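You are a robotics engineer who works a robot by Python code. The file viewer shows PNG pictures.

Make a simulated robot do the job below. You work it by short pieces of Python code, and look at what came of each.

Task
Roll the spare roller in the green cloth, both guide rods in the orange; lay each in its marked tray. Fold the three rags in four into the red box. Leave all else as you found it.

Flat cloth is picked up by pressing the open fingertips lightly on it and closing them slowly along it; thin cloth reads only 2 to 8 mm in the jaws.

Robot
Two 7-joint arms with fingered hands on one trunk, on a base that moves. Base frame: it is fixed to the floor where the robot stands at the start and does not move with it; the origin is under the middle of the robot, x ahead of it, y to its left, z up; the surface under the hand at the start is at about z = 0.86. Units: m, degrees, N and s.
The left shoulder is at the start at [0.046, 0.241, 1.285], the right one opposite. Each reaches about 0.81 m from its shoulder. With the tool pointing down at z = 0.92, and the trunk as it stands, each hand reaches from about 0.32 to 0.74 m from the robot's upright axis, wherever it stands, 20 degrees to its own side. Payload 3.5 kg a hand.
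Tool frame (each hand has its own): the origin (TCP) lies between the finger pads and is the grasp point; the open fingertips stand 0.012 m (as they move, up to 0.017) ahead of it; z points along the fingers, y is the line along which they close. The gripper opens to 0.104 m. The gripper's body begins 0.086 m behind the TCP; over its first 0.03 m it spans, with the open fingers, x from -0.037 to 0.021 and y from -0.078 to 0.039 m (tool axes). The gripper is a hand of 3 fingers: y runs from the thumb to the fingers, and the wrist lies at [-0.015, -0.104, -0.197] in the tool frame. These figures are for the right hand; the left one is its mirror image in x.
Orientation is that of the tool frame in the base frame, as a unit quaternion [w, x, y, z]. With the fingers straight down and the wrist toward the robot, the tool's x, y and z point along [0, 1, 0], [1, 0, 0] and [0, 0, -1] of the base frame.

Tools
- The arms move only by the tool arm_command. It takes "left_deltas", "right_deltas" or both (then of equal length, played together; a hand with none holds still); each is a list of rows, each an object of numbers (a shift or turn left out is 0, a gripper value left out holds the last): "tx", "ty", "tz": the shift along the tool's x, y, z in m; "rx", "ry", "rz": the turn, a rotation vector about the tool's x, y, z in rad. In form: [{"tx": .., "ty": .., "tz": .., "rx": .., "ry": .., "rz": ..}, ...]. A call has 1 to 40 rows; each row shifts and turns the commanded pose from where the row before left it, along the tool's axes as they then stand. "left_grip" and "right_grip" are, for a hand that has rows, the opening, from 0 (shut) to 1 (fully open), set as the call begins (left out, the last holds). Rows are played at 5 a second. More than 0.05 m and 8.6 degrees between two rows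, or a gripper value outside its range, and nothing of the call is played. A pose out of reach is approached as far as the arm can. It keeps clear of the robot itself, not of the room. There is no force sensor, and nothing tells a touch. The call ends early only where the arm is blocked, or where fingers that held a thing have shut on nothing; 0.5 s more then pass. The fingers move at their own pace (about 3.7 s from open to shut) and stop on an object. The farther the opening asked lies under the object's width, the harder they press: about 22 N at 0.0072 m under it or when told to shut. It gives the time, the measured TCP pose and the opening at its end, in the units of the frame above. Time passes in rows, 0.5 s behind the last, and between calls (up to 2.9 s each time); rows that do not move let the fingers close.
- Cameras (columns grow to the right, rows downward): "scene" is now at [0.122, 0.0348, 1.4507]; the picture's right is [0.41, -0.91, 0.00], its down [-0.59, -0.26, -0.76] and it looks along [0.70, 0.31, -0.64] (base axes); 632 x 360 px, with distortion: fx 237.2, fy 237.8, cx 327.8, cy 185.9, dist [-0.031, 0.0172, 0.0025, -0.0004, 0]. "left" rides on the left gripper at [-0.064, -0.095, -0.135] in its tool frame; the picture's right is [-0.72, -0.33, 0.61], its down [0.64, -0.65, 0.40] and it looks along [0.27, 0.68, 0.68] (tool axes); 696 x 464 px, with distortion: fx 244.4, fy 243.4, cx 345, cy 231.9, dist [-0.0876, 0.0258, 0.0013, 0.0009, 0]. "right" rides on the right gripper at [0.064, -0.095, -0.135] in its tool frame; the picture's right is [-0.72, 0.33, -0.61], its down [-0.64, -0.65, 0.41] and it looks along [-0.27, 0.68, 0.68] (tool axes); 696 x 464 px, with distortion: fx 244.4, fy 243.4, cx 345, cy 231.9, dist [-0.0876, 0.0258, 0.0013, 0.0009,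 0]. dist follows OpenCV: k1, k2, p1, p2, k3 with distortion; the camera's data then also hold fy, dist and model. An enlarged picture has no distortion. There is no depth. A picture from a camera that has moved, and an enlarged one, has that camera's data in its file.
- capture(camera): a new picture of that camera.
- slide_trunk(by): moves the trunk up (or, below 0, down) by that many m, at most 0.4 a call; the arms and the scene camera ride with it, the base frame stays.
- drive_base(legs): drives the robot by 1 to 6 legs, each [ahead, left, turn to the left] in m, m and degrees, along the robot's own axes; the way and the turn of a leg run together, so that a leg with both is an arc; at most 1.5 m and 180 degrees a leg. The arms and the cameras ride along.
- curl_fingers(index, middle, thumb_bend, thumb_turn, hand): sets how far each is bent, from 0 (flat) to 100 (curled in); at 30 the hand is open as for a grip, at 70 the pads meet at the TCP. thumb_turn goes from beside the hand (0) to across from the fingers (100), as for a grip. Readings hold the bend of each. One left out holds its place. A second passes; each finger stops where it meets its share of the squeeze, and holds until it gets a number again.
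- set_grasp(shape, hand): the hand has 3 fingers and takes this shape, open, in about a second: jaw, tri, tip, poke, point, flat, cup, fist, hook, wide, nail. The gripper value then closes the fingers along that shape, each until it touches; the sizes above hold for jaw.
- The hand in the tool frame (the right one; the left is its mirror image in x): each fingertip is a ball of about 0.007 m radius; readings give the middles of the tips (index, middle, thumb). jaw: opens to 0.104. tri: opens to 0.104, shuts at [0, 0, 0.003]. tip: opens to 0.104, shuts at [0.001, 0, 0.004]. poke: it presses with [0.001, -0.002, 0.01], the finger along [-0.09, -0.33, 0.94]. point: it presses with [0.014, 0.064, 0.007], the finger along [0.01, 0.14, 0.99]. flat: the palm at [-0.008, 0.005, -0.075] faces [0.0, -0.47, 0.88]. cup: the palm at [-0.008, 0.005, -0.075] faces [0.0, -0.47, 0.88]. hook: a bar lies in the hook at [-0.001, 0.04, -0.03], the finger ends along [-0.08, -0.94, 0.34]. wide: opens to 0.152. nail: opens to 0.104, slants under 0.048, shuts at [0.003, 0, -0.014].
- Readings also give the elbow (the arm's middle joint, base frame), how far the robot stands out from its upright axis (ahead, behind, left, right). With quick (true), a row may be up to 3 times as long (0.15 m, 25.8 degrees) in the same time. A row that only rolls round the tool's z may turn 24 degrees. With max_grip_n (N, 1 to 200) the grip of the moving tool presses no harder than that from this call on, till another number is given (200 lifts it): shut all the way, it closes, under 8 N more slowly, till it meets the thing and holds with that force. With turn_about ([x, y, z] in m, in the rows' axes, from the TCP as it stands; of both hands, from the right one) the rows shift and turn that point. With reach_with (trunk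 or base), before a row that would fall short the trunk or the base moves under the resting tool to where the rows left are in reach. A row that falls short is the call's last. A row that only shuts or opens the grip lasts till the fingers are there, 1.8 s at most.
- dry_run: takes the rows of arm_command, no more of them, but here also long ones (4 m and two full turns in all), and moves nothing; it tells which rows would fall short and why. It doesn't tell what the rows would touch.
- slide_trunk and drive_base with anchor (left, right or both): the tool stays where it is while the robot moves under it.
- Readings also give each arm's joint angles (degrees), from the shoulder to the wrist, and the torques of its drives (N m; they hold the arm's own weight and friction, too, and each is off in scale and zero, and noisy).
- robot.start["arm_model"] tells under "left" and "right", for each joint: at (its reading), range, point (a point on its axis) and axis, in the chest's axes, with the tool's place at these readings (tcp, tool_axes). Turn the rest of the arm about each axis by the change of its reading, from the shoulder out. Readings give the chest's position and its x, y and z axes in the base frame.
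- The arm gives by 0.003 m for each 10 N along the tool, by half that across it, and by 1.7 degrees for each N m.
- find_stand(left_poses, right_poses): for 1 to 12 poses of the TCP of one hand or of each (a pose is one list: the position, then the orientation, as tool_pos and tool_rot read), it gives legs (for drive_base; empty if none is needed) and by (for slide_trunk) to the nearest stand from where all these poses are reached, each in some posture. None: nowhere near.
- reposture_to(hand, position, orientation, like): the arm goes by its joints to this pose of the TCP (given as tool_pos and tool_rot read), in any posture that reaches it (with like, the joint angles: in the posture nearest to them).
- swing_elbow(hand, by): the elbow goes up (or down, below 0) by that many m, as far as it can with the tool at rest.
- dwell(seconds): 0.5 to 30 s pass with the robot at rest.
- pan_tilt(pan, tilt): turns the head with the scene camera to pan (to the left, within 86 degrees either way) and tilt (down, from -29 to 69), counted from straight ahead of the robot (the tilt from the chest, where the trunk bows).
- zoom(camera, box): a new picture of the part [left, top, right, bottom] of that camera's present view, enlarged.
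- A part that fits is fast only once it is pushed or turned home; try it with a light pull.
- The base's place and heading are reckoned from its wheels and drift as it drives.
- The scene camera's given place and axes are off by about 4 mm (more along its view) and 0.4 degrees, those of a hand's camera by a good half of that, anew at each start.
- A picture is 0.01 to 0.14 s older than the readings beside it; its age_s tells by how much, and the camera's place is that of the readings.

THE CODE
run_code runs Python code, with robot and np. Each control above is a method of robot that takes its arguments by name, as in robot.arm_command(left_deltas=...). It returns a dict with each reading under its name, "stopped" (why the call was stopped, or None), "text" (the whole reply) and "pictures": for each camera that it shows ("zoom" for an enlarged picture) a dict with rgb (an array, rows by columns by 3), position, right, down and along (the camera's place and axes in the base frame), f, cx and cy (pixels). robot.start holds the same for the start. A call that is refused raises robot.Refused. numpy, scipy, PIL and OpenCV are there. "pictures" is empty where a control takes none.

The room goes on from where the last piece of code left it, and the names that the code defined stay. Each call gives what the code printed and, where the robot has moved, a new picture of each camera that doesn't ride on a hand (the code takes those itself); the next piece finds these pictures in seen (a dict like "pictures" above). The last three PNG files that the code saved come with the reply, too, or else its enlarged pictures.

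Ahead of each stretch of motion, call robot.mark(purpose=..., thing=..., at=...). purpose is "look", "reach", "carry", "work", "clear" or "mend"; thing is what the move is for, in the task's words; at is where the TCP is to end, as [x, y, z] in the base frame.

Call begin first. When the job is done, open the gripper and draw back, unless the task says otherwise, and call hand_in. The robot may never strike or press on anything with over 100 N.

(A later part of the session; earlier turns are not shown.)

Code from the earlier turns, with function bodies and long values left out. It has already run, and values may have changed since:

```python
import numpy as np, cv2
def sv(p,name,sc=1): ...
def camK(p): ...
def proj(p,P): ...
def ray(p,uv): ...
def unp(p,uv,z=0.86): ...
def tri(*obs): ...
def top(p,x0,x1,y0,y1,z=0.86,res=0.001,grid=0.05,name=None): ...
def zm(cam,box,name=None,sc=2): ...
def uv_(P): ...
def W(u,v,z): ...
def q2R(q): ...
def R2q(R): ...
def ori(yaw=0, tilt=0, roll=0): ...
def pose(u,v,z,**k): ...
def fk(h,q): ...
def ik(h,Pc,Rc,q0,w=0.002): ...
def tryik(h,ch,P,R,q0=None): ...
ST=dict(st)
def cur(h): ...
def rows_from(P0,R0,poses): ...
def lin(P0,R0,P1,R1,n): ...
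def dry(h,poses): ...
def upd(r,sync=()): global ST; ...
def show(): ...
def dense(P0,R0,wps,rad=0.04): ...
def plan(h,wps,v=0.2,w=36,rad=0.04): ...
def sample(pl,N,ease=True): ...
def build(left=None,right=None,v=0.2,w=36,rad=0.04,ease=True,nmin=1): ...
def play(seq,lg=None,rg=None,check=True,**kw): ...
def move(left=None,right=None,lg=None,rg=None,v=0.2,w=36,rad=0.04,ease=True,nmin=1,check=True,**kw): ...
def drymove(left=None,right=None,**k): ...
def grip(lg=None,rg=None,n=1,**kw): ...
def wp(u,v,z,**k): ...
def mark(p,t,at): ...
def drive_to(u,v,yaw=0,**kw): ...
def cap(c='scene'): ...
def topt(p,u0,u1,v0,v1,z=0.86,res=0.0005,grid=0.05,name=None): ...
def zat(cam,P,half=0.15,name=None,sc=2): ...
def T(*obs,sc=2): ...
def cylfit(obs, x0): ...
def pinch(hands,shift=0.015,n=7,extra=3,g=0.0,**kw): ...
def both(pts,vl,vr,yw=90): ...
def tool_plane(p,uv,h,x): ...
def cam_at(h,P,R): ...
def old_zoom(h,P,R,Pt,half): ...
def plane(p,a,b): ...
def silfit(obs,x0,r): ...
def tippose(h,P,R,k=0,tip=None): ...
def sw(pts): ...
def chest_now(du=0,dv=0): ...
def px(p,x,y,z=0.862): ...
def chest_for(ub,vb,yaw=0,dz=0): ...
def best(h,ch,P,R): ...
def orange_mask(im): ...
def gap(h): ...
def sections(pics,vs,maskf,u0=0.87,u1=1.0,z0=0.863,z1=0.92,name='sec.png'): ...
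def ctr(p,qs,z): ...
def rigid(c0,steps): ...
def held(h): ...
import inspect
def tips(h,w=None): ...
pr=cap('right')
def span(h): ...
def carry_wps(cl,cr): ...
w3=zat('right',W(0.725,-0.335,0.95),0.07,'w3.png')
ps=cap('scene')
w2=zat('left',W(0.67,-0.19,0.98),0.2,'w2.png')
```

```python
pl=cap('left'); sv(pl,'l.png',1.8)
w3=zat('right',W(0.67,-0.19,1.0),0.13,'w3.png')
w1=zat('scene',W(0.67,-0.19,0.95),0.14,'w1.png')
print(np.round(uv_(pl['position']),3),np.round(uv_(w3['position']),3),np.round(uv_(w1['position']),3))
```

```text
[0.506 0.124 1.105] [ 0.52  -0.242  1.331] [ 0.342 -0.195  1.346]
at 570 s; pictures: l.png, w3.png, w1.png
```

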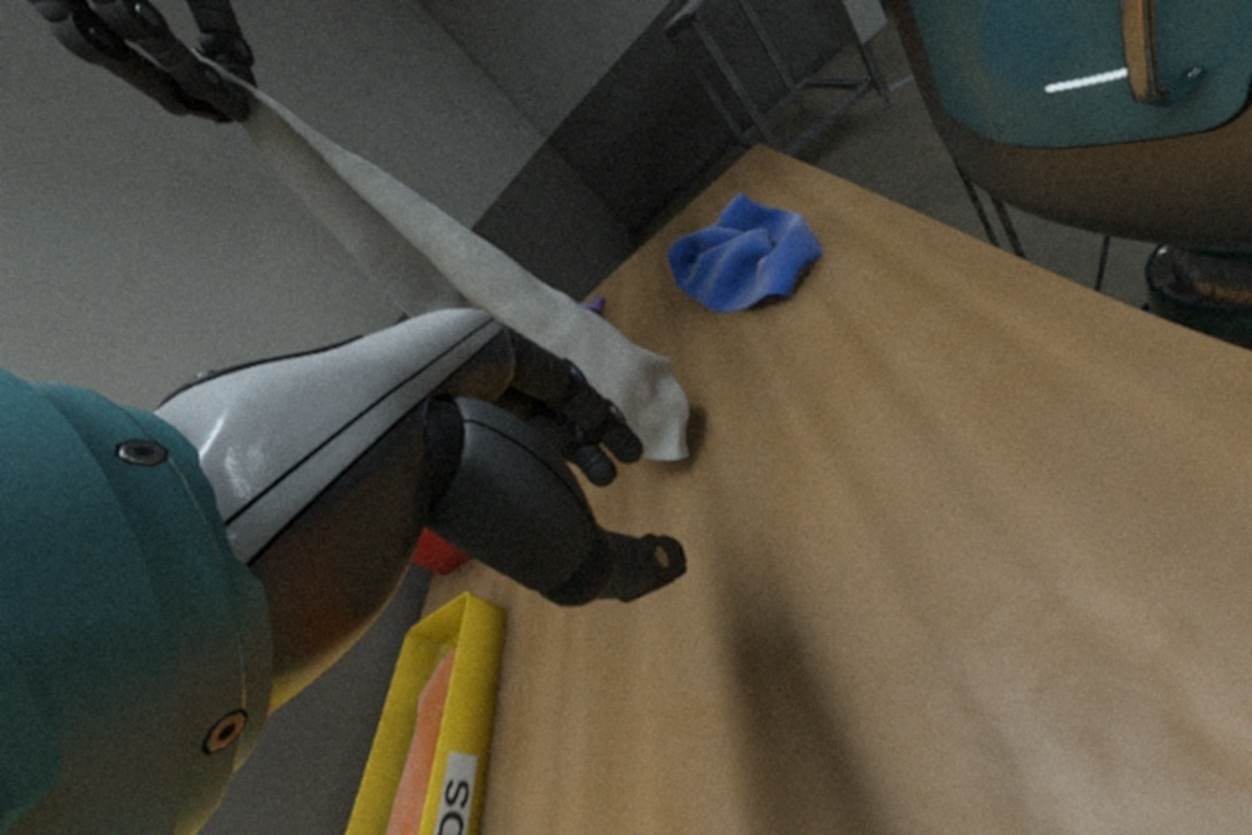

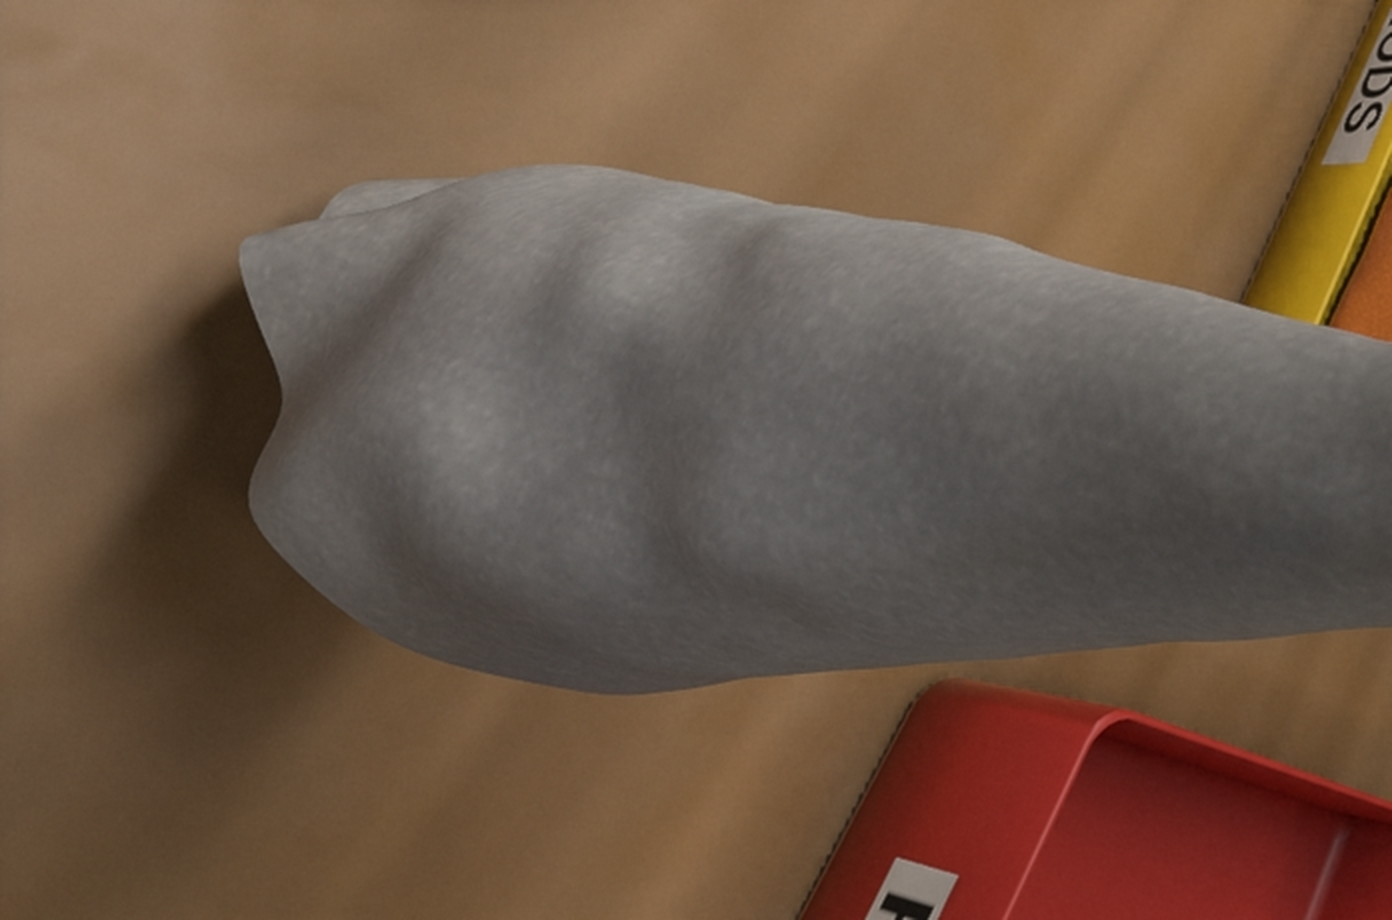

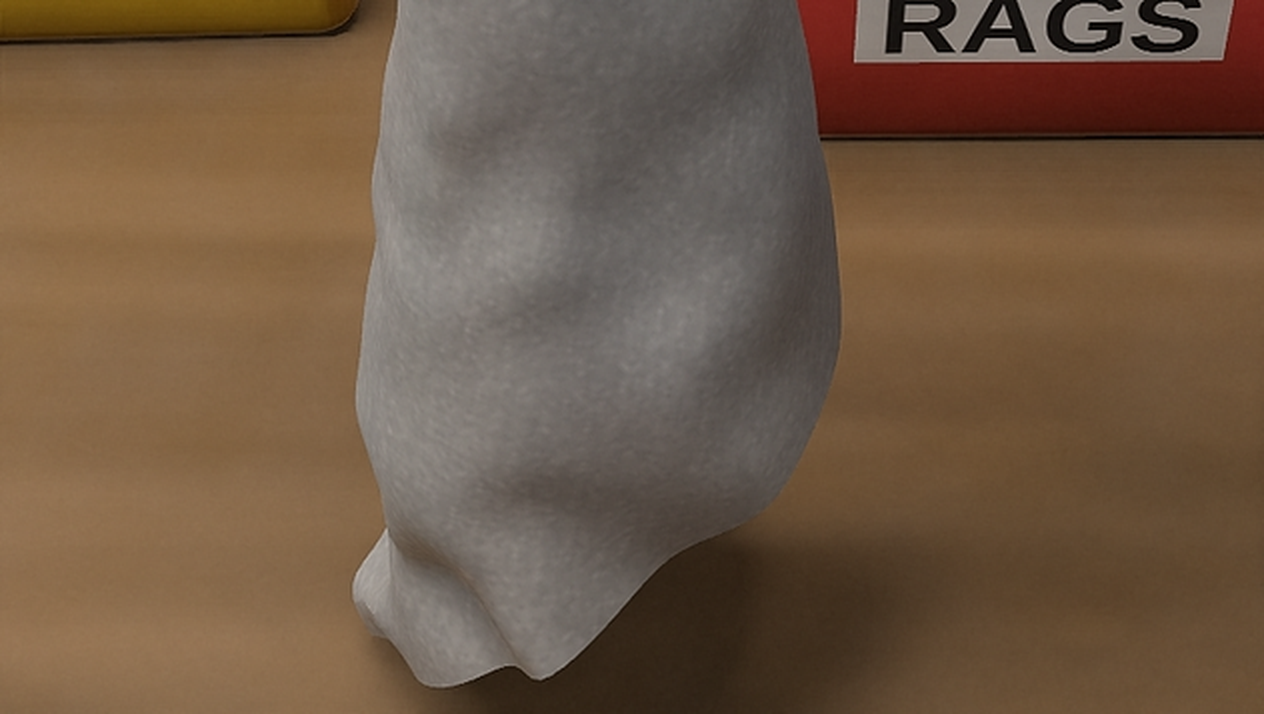

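```python
for q in [(0,30),(150,190),(285,315)]:
    c=uv_(w2['position']); p=px(w2,*q,z=c[2]-0.001 if False else 0.0) if False else None
def ray(p,x,y,sc=2):
    d=np.array(p['along'])+np.array(p['right'])*((x/sc-p['cx'])/p['f'])+np.array(p['down'])*((y/sc-p['cy'])/p['f'])
    o=uv_(p['position']); d=uv_(np.array(p['position'])+d)-o
    return o,d/np.linalg.norm(d)
def hit(p,x,y,ax,val):
    o,d=ray(p,x,y); return o+d*(val-o[ax])/d[ax]
for q in [(0,30),(150,190),(285,315),(410,290),(980,762)]:
    print(q,[np.round(hit(w2,*q,1,v),3).tolist() for v in (-0.16,-0.2)])
mark('reach','white rag',W(0.72,-0.07,0.99))
move(right=[wp(0.645,-0.195,1.27,yaw=76,roll=-24),wp(0.62,-0.20,1.28,yaw=80,roll=-16)],left=[wp(0.66,0.0,1.0,yaw=-62,roll=-35,tilt=8),wp(0.72,-0.07,0.99,yaw=-42,roll=-70)],v=0.12,w=36)
show()
w1=zat('scene',W(0.64,-0.17,1.03),0.3,'w1.png')
w2=zat('left',W(0.65,-0.19,1.02),0.14,'w2.png')
pl=cap('left'); sv(pl,'l.png',1.8)
```

```text
(0, 30) [[0.682, -0.16, 1.173], [0.706, -0.2, 1.183]]
(150, 190) [[0.691, -0.16, 1.135], [0.717, -0.2, 1.139]]
(285, 315) [[0.697, -0.16, 1.097], [0.723, -0.2, 1.096]]
(410, 290) [[0.669, -0.16, 1.08], [0.691, -0.2, 1.076]]
(980, 762) [[0.673, -0.16, 0.849], [0.697, -0.2, 0.813]]
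left uvz [ 0.72   -0.0693  0.9896] cmd-meas [ 0.     -0.0007  0.0004] dang 0.2 open 0.0357 jaw q [76, 32, -66, 49, 142, -79, -14] elb [0.5  0.18 1.07]
right uvz [ 0.6202 -0.1996  1.2801] cmd-meas [-0.0002 -0.0004 -0.0001] dang 0.4 open 0.0013 jaw q [126, 20, -65, 87, 105, -85, -8] elb [ 0.5  -0.52  1.31]
base [ 0.1713 -0.1944] -8.3 chest z 1.1712 t 573.2
at 575 s; pictures: scene, w1.png, w2.png, l.png
```

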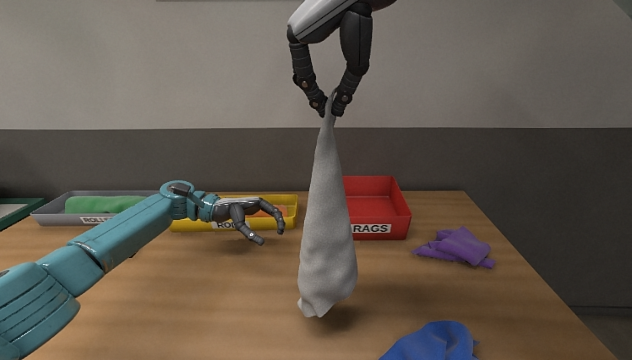

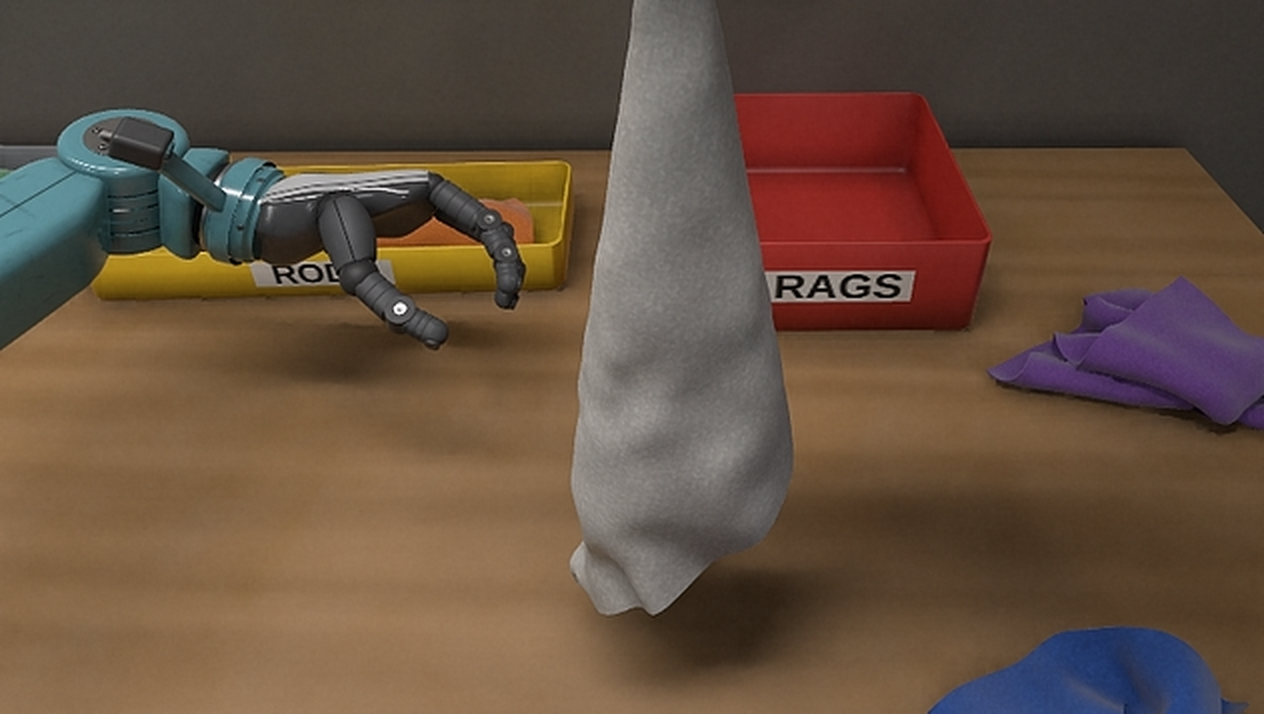

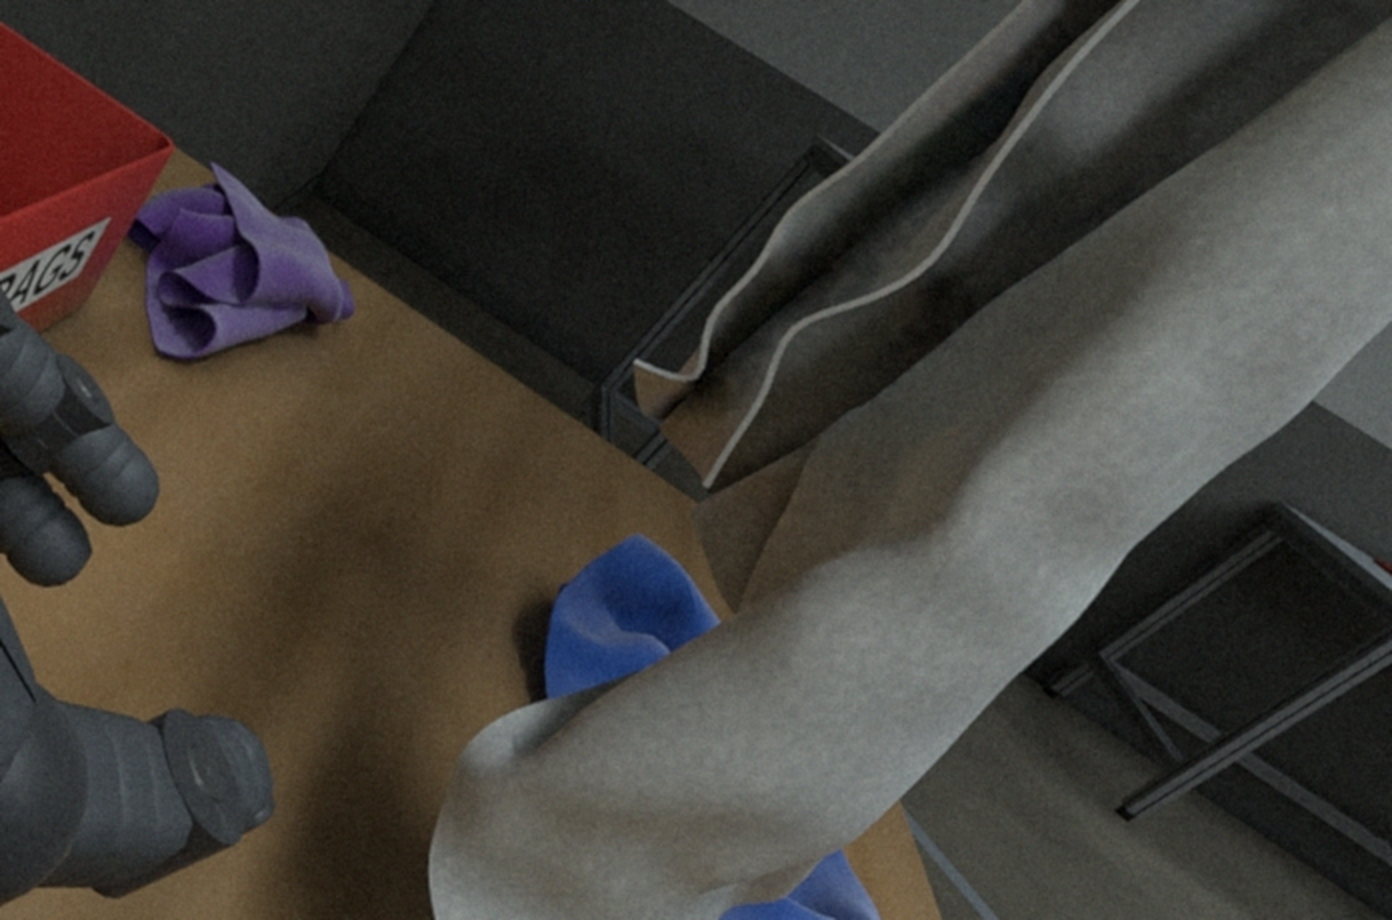

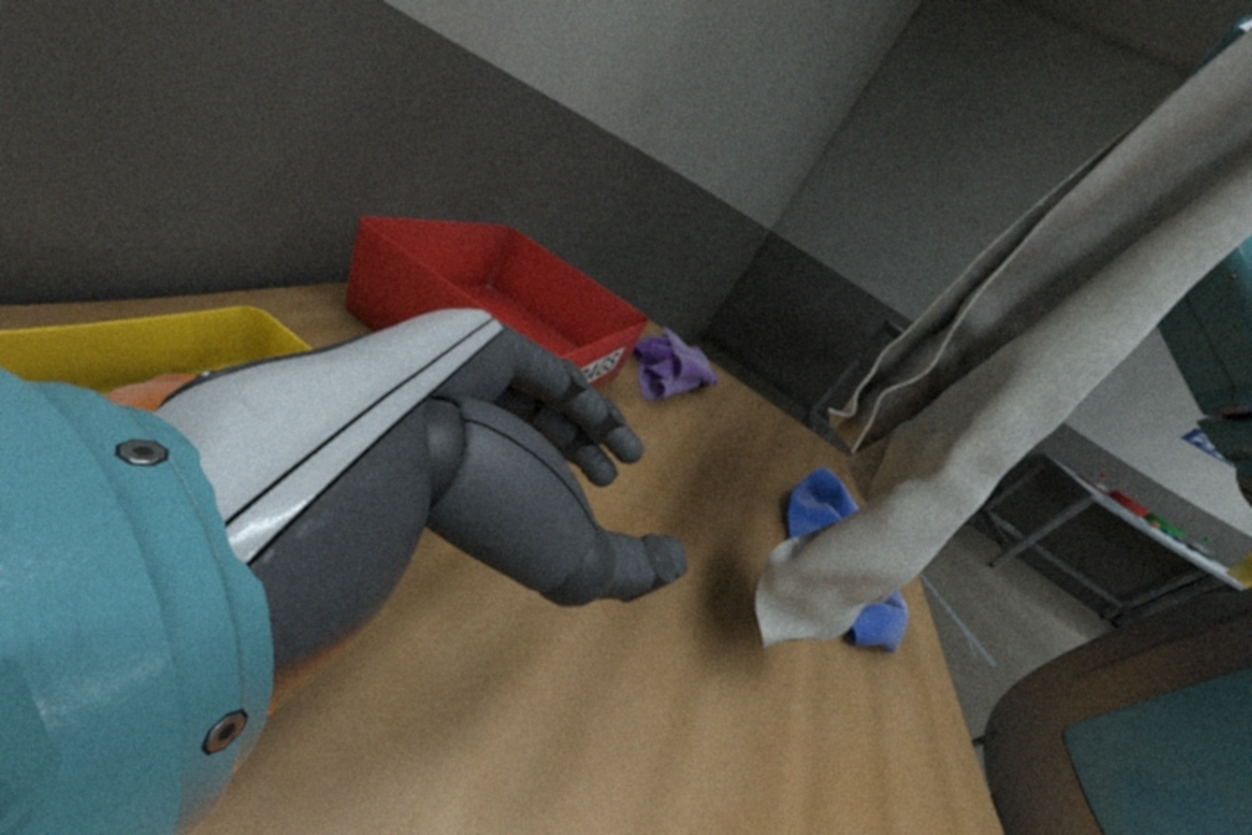

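```python
wA=zat('left',W(0.655,-0.19,1.02),0.06,'wA.png')
print(np.round(uv_(w2['position']),3))
for q in [(708,488),(636,362),(795,325),(930,262)]:
    print(q,[np.round(hit(w2,*q,1,v),3).tolist() for v in (-0.17,-0.19,-0.21)])
move(left=[wp(0.685,-0.125,1.005,yaw=-30,roll=-75)],lg=0.22,v=0.08)
show()
wB=zat('left',W(0.655,-0.19,1.02),0.06,'wB.png')
w1=zat('scene',W(0.65,-0.16,1.01),0.14,'w1.png')
```

```text
[0.72  0.072 1.095]
(708, 488) [[0.646, -0.17, 1.026], [0.639, -0.19, 1.021], [0.633, -0.21, 1.015]]
(636, 362) [[0.673, -0.17, 1.039], [0.669, -0.19, 1.035], [0.665, -0.21, 1.03]]
(795, 325) [[0.656, -0.17, 1.061], [0.65, -0.19, 1.059], [0.645, -0.21, 1.056]]
(930, 262) [[0.647, -0.17, 1.083], [0.641, -0.19, 1.082], [0.634, -0.21, 1.081]]
left uvz [ 0.686  -0.1249  1.004 ] cmd-meas [-0.001  -0.0001  0.001 ] dang 0.3 open 0.0238 jaw q [65, 42, -61, 84, 138, -50, 4] elb [0.45 0.23 1.04]
right uvz [ 0.6203 -0.1997  1.2799] cmd-meas [-0.0003 -0.0003  0.0001] dang 0.4 open 0.0002 jaw q [126, 20, -65, 87, 105, -85, -8] elb [ 0.5  -0.52  1.31]
base [ 0.1713 -0.1945] -8.3 chest z 1.1715 t 579.0
at 579 s; pictures: scene, wA.png, wB.png, w1.png
```

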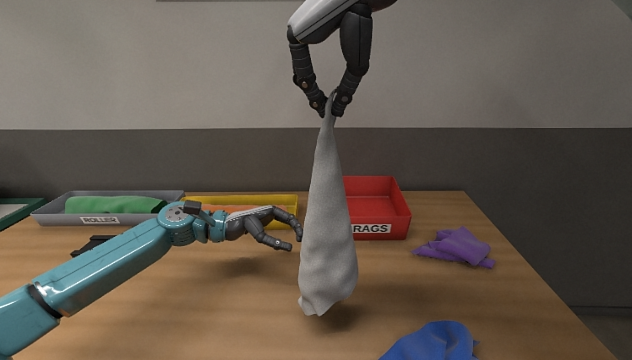

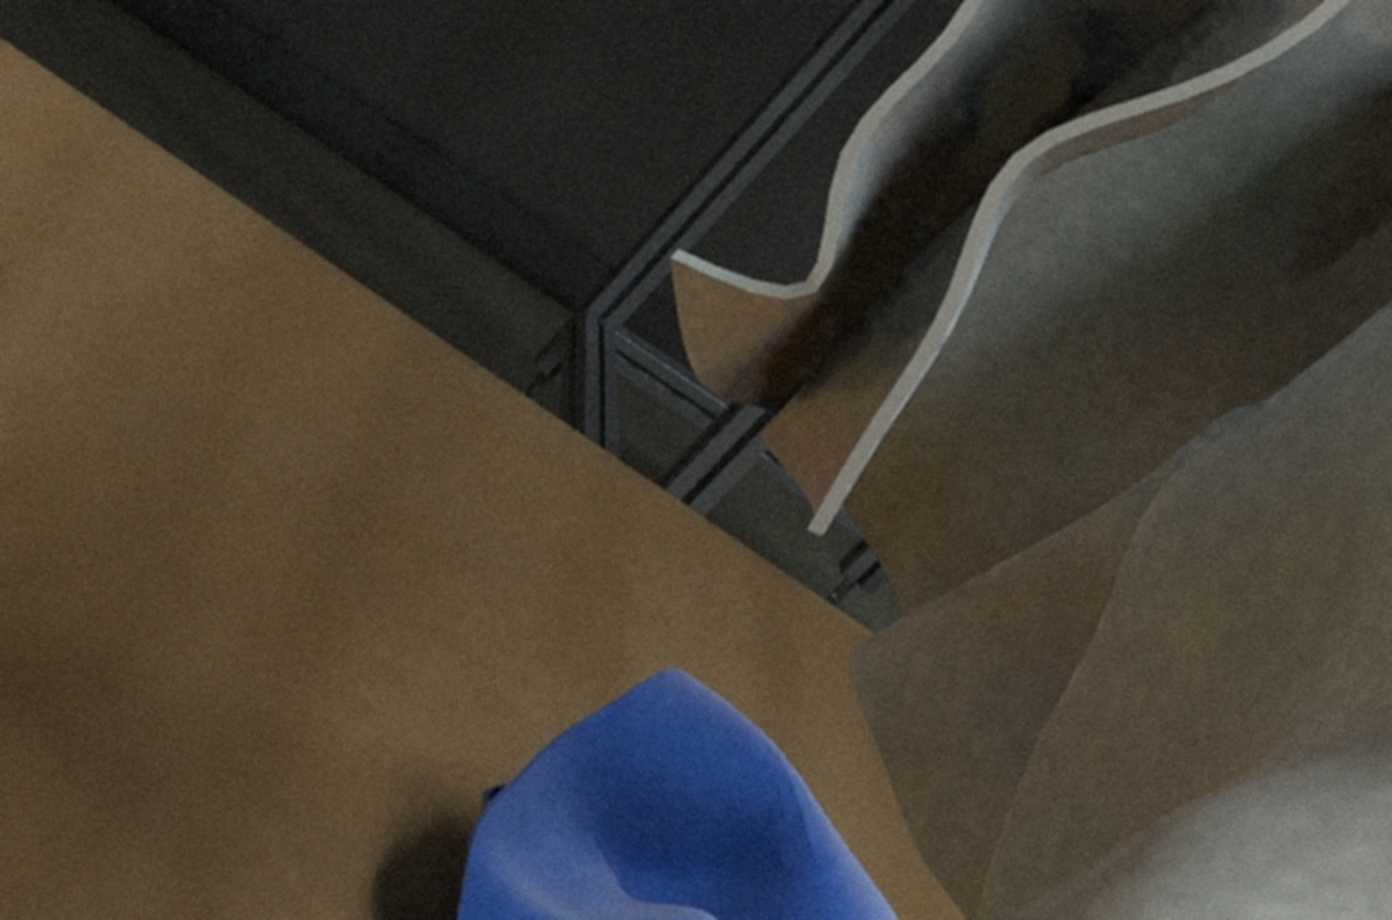

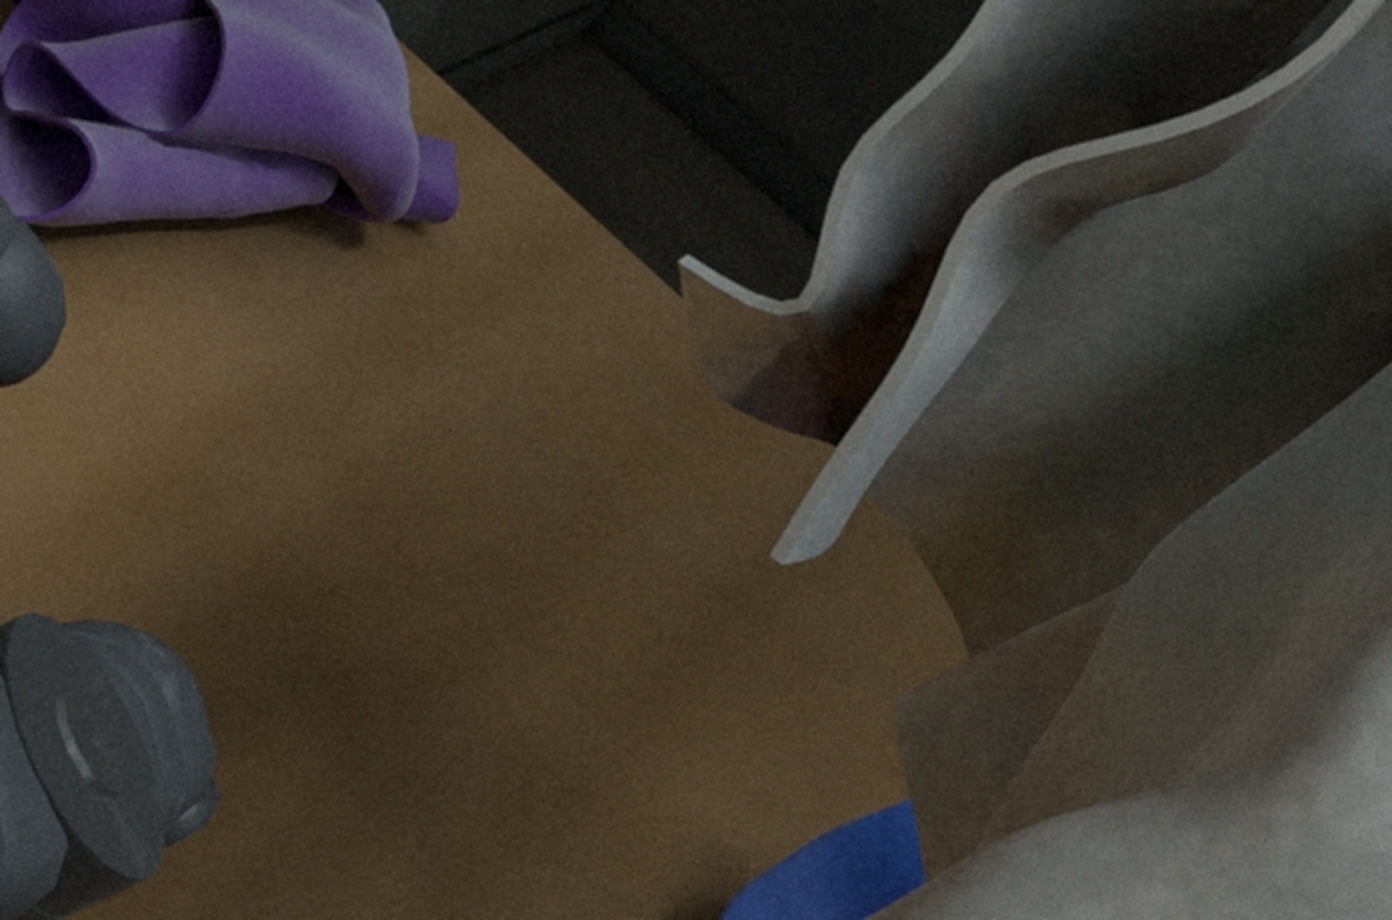

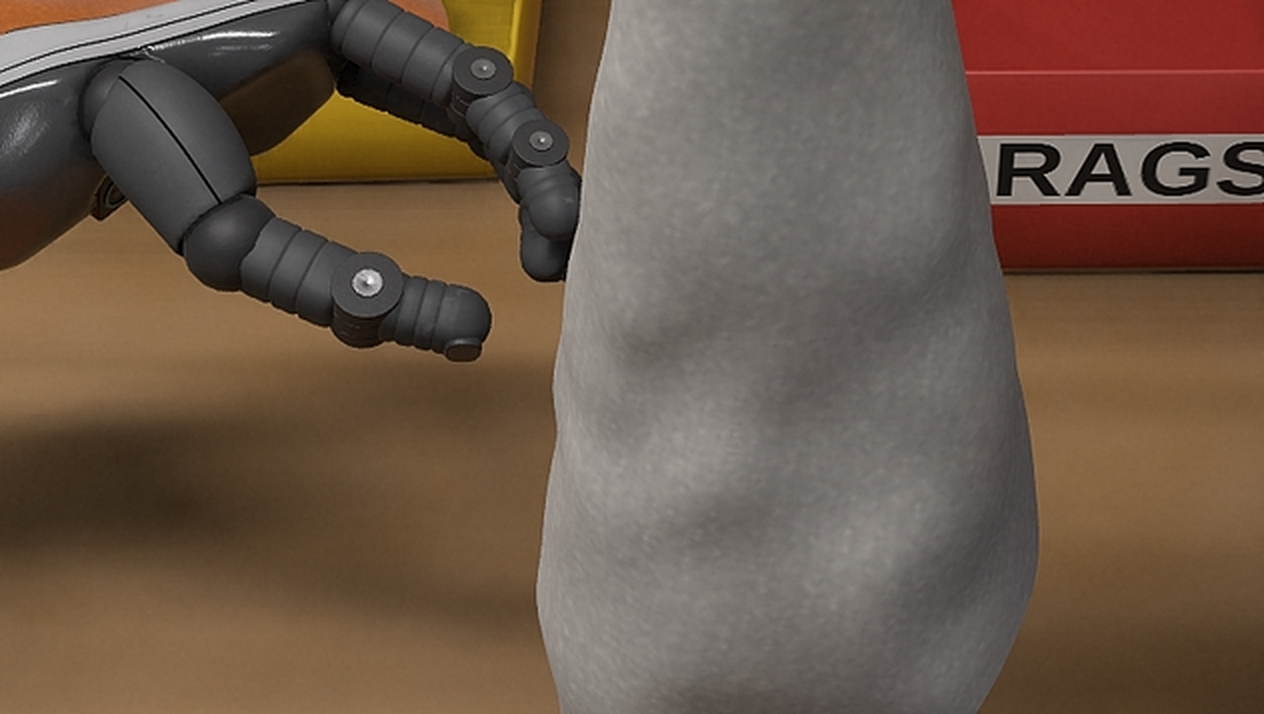

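```python
c1=T((wA,(817,531)),(wB,(780,558)))
b1_=T((wA,(1020,160)),(wB,(997,187)))
c2=T((wA,(677,256)),(wB,(684,261)))
print(tips('left'), tips('right'))
show()
pl=cap('left'); sv(pl,'l.png',2)
ps=cap('scene'); sv(ps,'s.png',2)
pr=cap('right'); sv(pr,'r.png',2)
import inspect
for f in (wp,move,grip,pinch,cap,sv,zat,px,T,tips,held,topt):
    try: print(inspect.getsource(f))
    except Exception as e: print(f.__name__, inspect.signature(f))
```

```text
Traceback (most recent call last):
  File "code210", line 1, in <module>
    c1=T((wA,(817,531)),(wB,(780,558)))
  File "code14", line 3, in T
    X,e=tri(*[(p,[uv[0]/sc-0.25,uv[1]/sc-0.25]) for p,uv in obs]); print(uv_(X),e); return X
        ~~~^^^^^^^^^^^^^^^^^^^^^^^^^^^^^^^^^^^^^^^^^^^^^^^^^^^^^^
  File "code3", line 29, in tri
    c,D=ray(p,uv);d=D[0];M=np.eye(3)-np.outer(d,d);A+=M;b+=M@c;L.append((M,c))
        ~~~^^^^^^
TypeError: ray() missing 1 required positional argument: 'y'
at 579 s; pictures: none, as the robot has not moved
```

```python
def rayb(p,xy):
    xy=np.array(xy,float).reshape(-1,2)
    if 'dist' in p and p['dist'] is not None:
        K=np.array([[p['f'],0,p['cx']],[0,p.get('fy',p['f']),p['cy']],[0,0,1.]])
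        n=cv2.undistortPointsIter(xy.reshape(-1,1,2),K,np.array(p['dist'],float),None,None,(3,100,1e-9)).reshape(-1,2)
    else:
        n=np.c_[(xy[:,0]-p['cx'])/p['f'],(xy[:,1]-p['cy'])/p['f']]
    D=np.array(p['along'])+n[:,:1]*np.array(p['right'])+n[:,1:]*np.array(p['down'])
    return np.array(p['position'],float),D/np.linalg.norm(D,axis=1,keepdims=True)
def ray(p,x,y=None,sc=2):
    if y is None: return rayb(p,x)
    c,D=rayb(p,[x/sc-.25,y/sc-.25]); o=uv_(c); d=uv_(c+D[0])-o
    return o,d/np.linalg.norm(d)
c1=T((wA,(817,531)),(wB,(780,558)))
b1_=T((wA,(1020,160)),(wB,(997,187)))
c2=T((wA,(677,256)),(wB,(684,261)))
print(tips('left'), tips('right'))
show()
pl=cap('left'); sv(pl,'l.png',2)
ps=cap('scene'); sv(ps,'s.png',2)
pr=cap('right'); sv(pr,'r.png',2)
```

```text
[ 0.6442 -0.1832  1.0228] [0.0009, 0.0009]
[ 0.6537 -0.1847  1.0581] [0.0005, 0.0005]
[ 0.6673 -0.1922  1.0337] [0.0009, 0.0009]
[[ 0.6985 -0.1392  1.0085]
 [ 0.7015 -0.1355  0.9925]
 [ 0.6676 -0.1184  1.0026]] [[ 0.6217 -0.1914  1.2755]
 [ 0.633  -0.196   1.28  ]
 [ 0.6208 -0.2041  1.2784]]
left uvz [ 0.686  -0.1249  1.004 ] cmd-meas [-0.001  -0.0001  0.001 ] dang 0.3 open 0.0238 jaw q [65, 42, -61, 84, 138, -50, 4] elb [0.45 0.23 1.04]
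right uvz [ 0.6203 -0.1997  1.2799] cmd-meas [-0.0003 -0.0003  0.0001] dang 0.4 open 0.0002 jaw q [126, 20, -65, 87, 105, -85, -8] elb [ 0.5  -0.52  1.31]
base [ 0.1713 -0.1945] -8.3 chest z 1.1715 t 579.0
at 579 s; pictures: l.png, s.png, r.png
```

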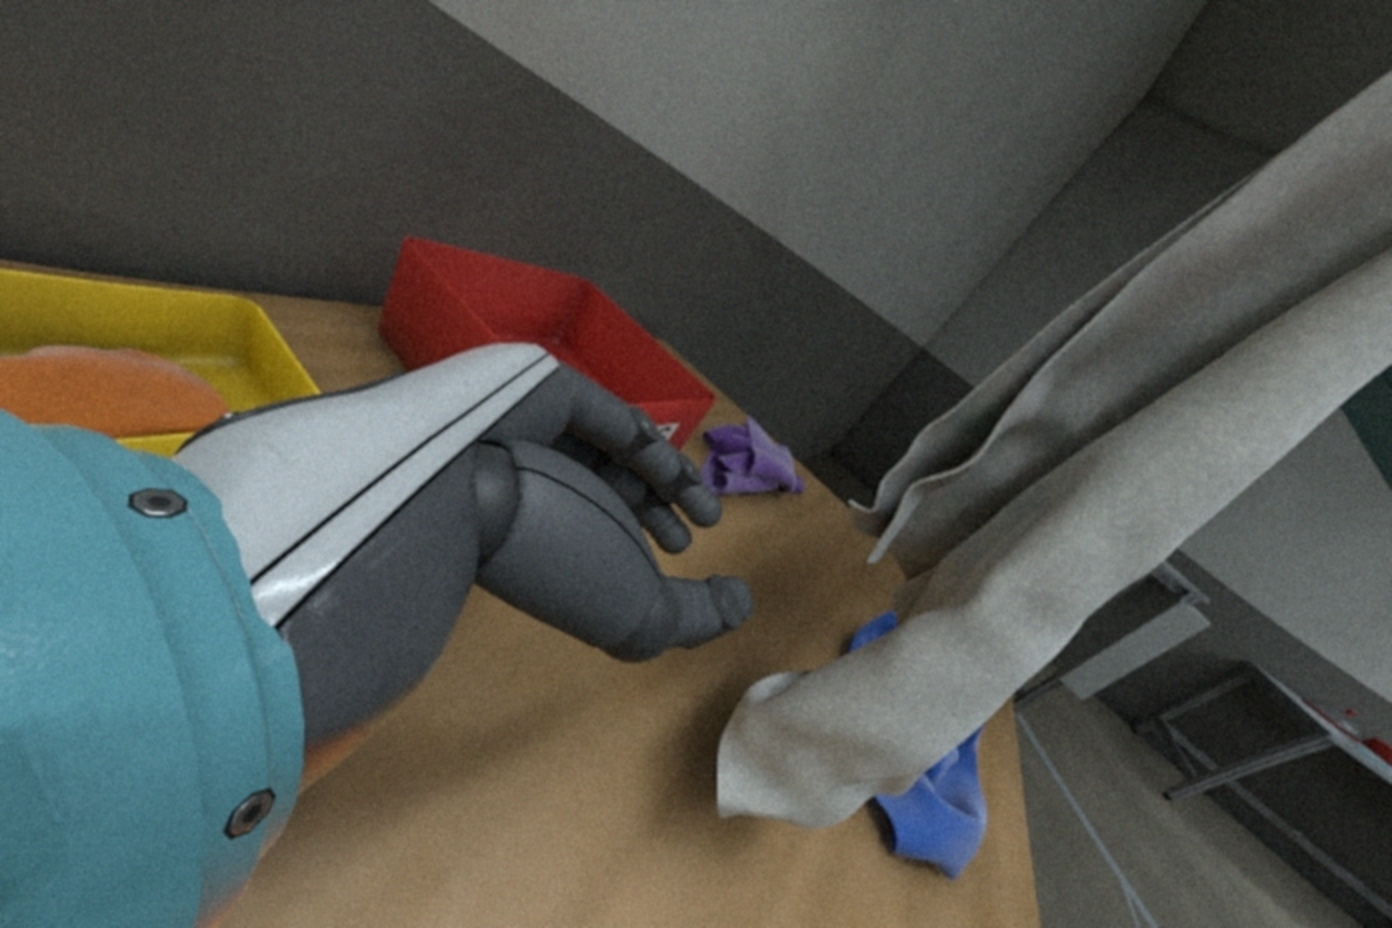

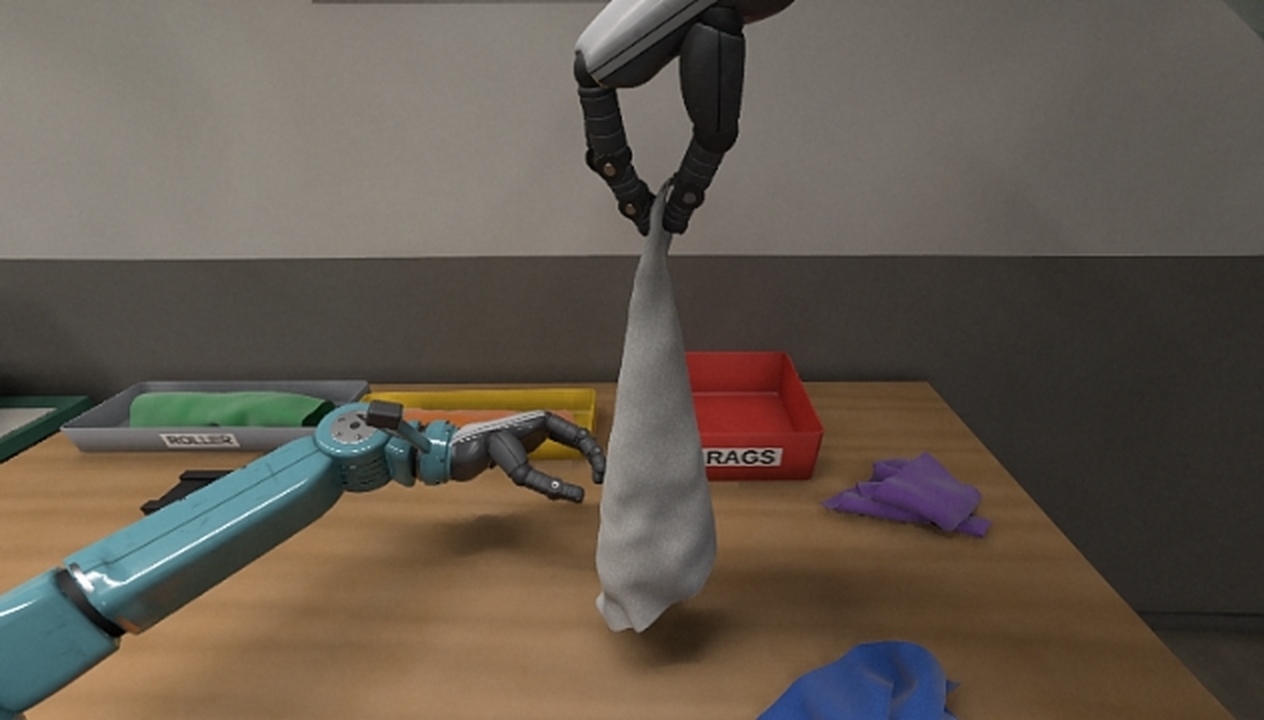

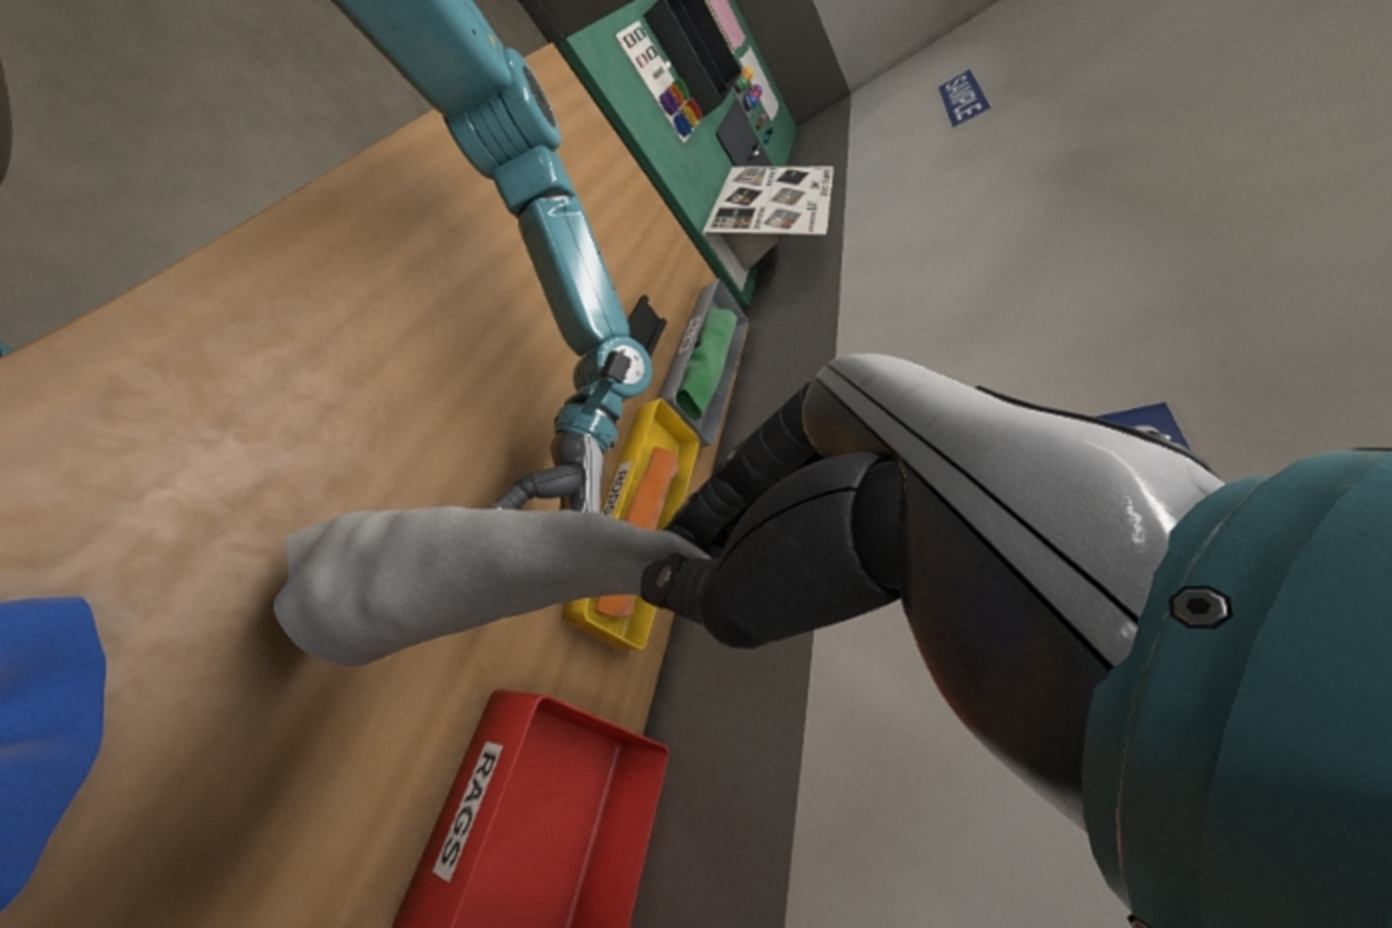

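```python
sv(wA,'a.png',2); sv(wB,'b.png',2)
zc=zat('left',W(0.645,-0.19,1.03),0.06,'c.png')
for p in (wA,wB): print(uv_(p['position']))
```

```text
[0.7204 0.0724 1.0947]
[0.6618 0.0215 1.0998]
at 579 s; pictures: a.png, b.png, c.png
```

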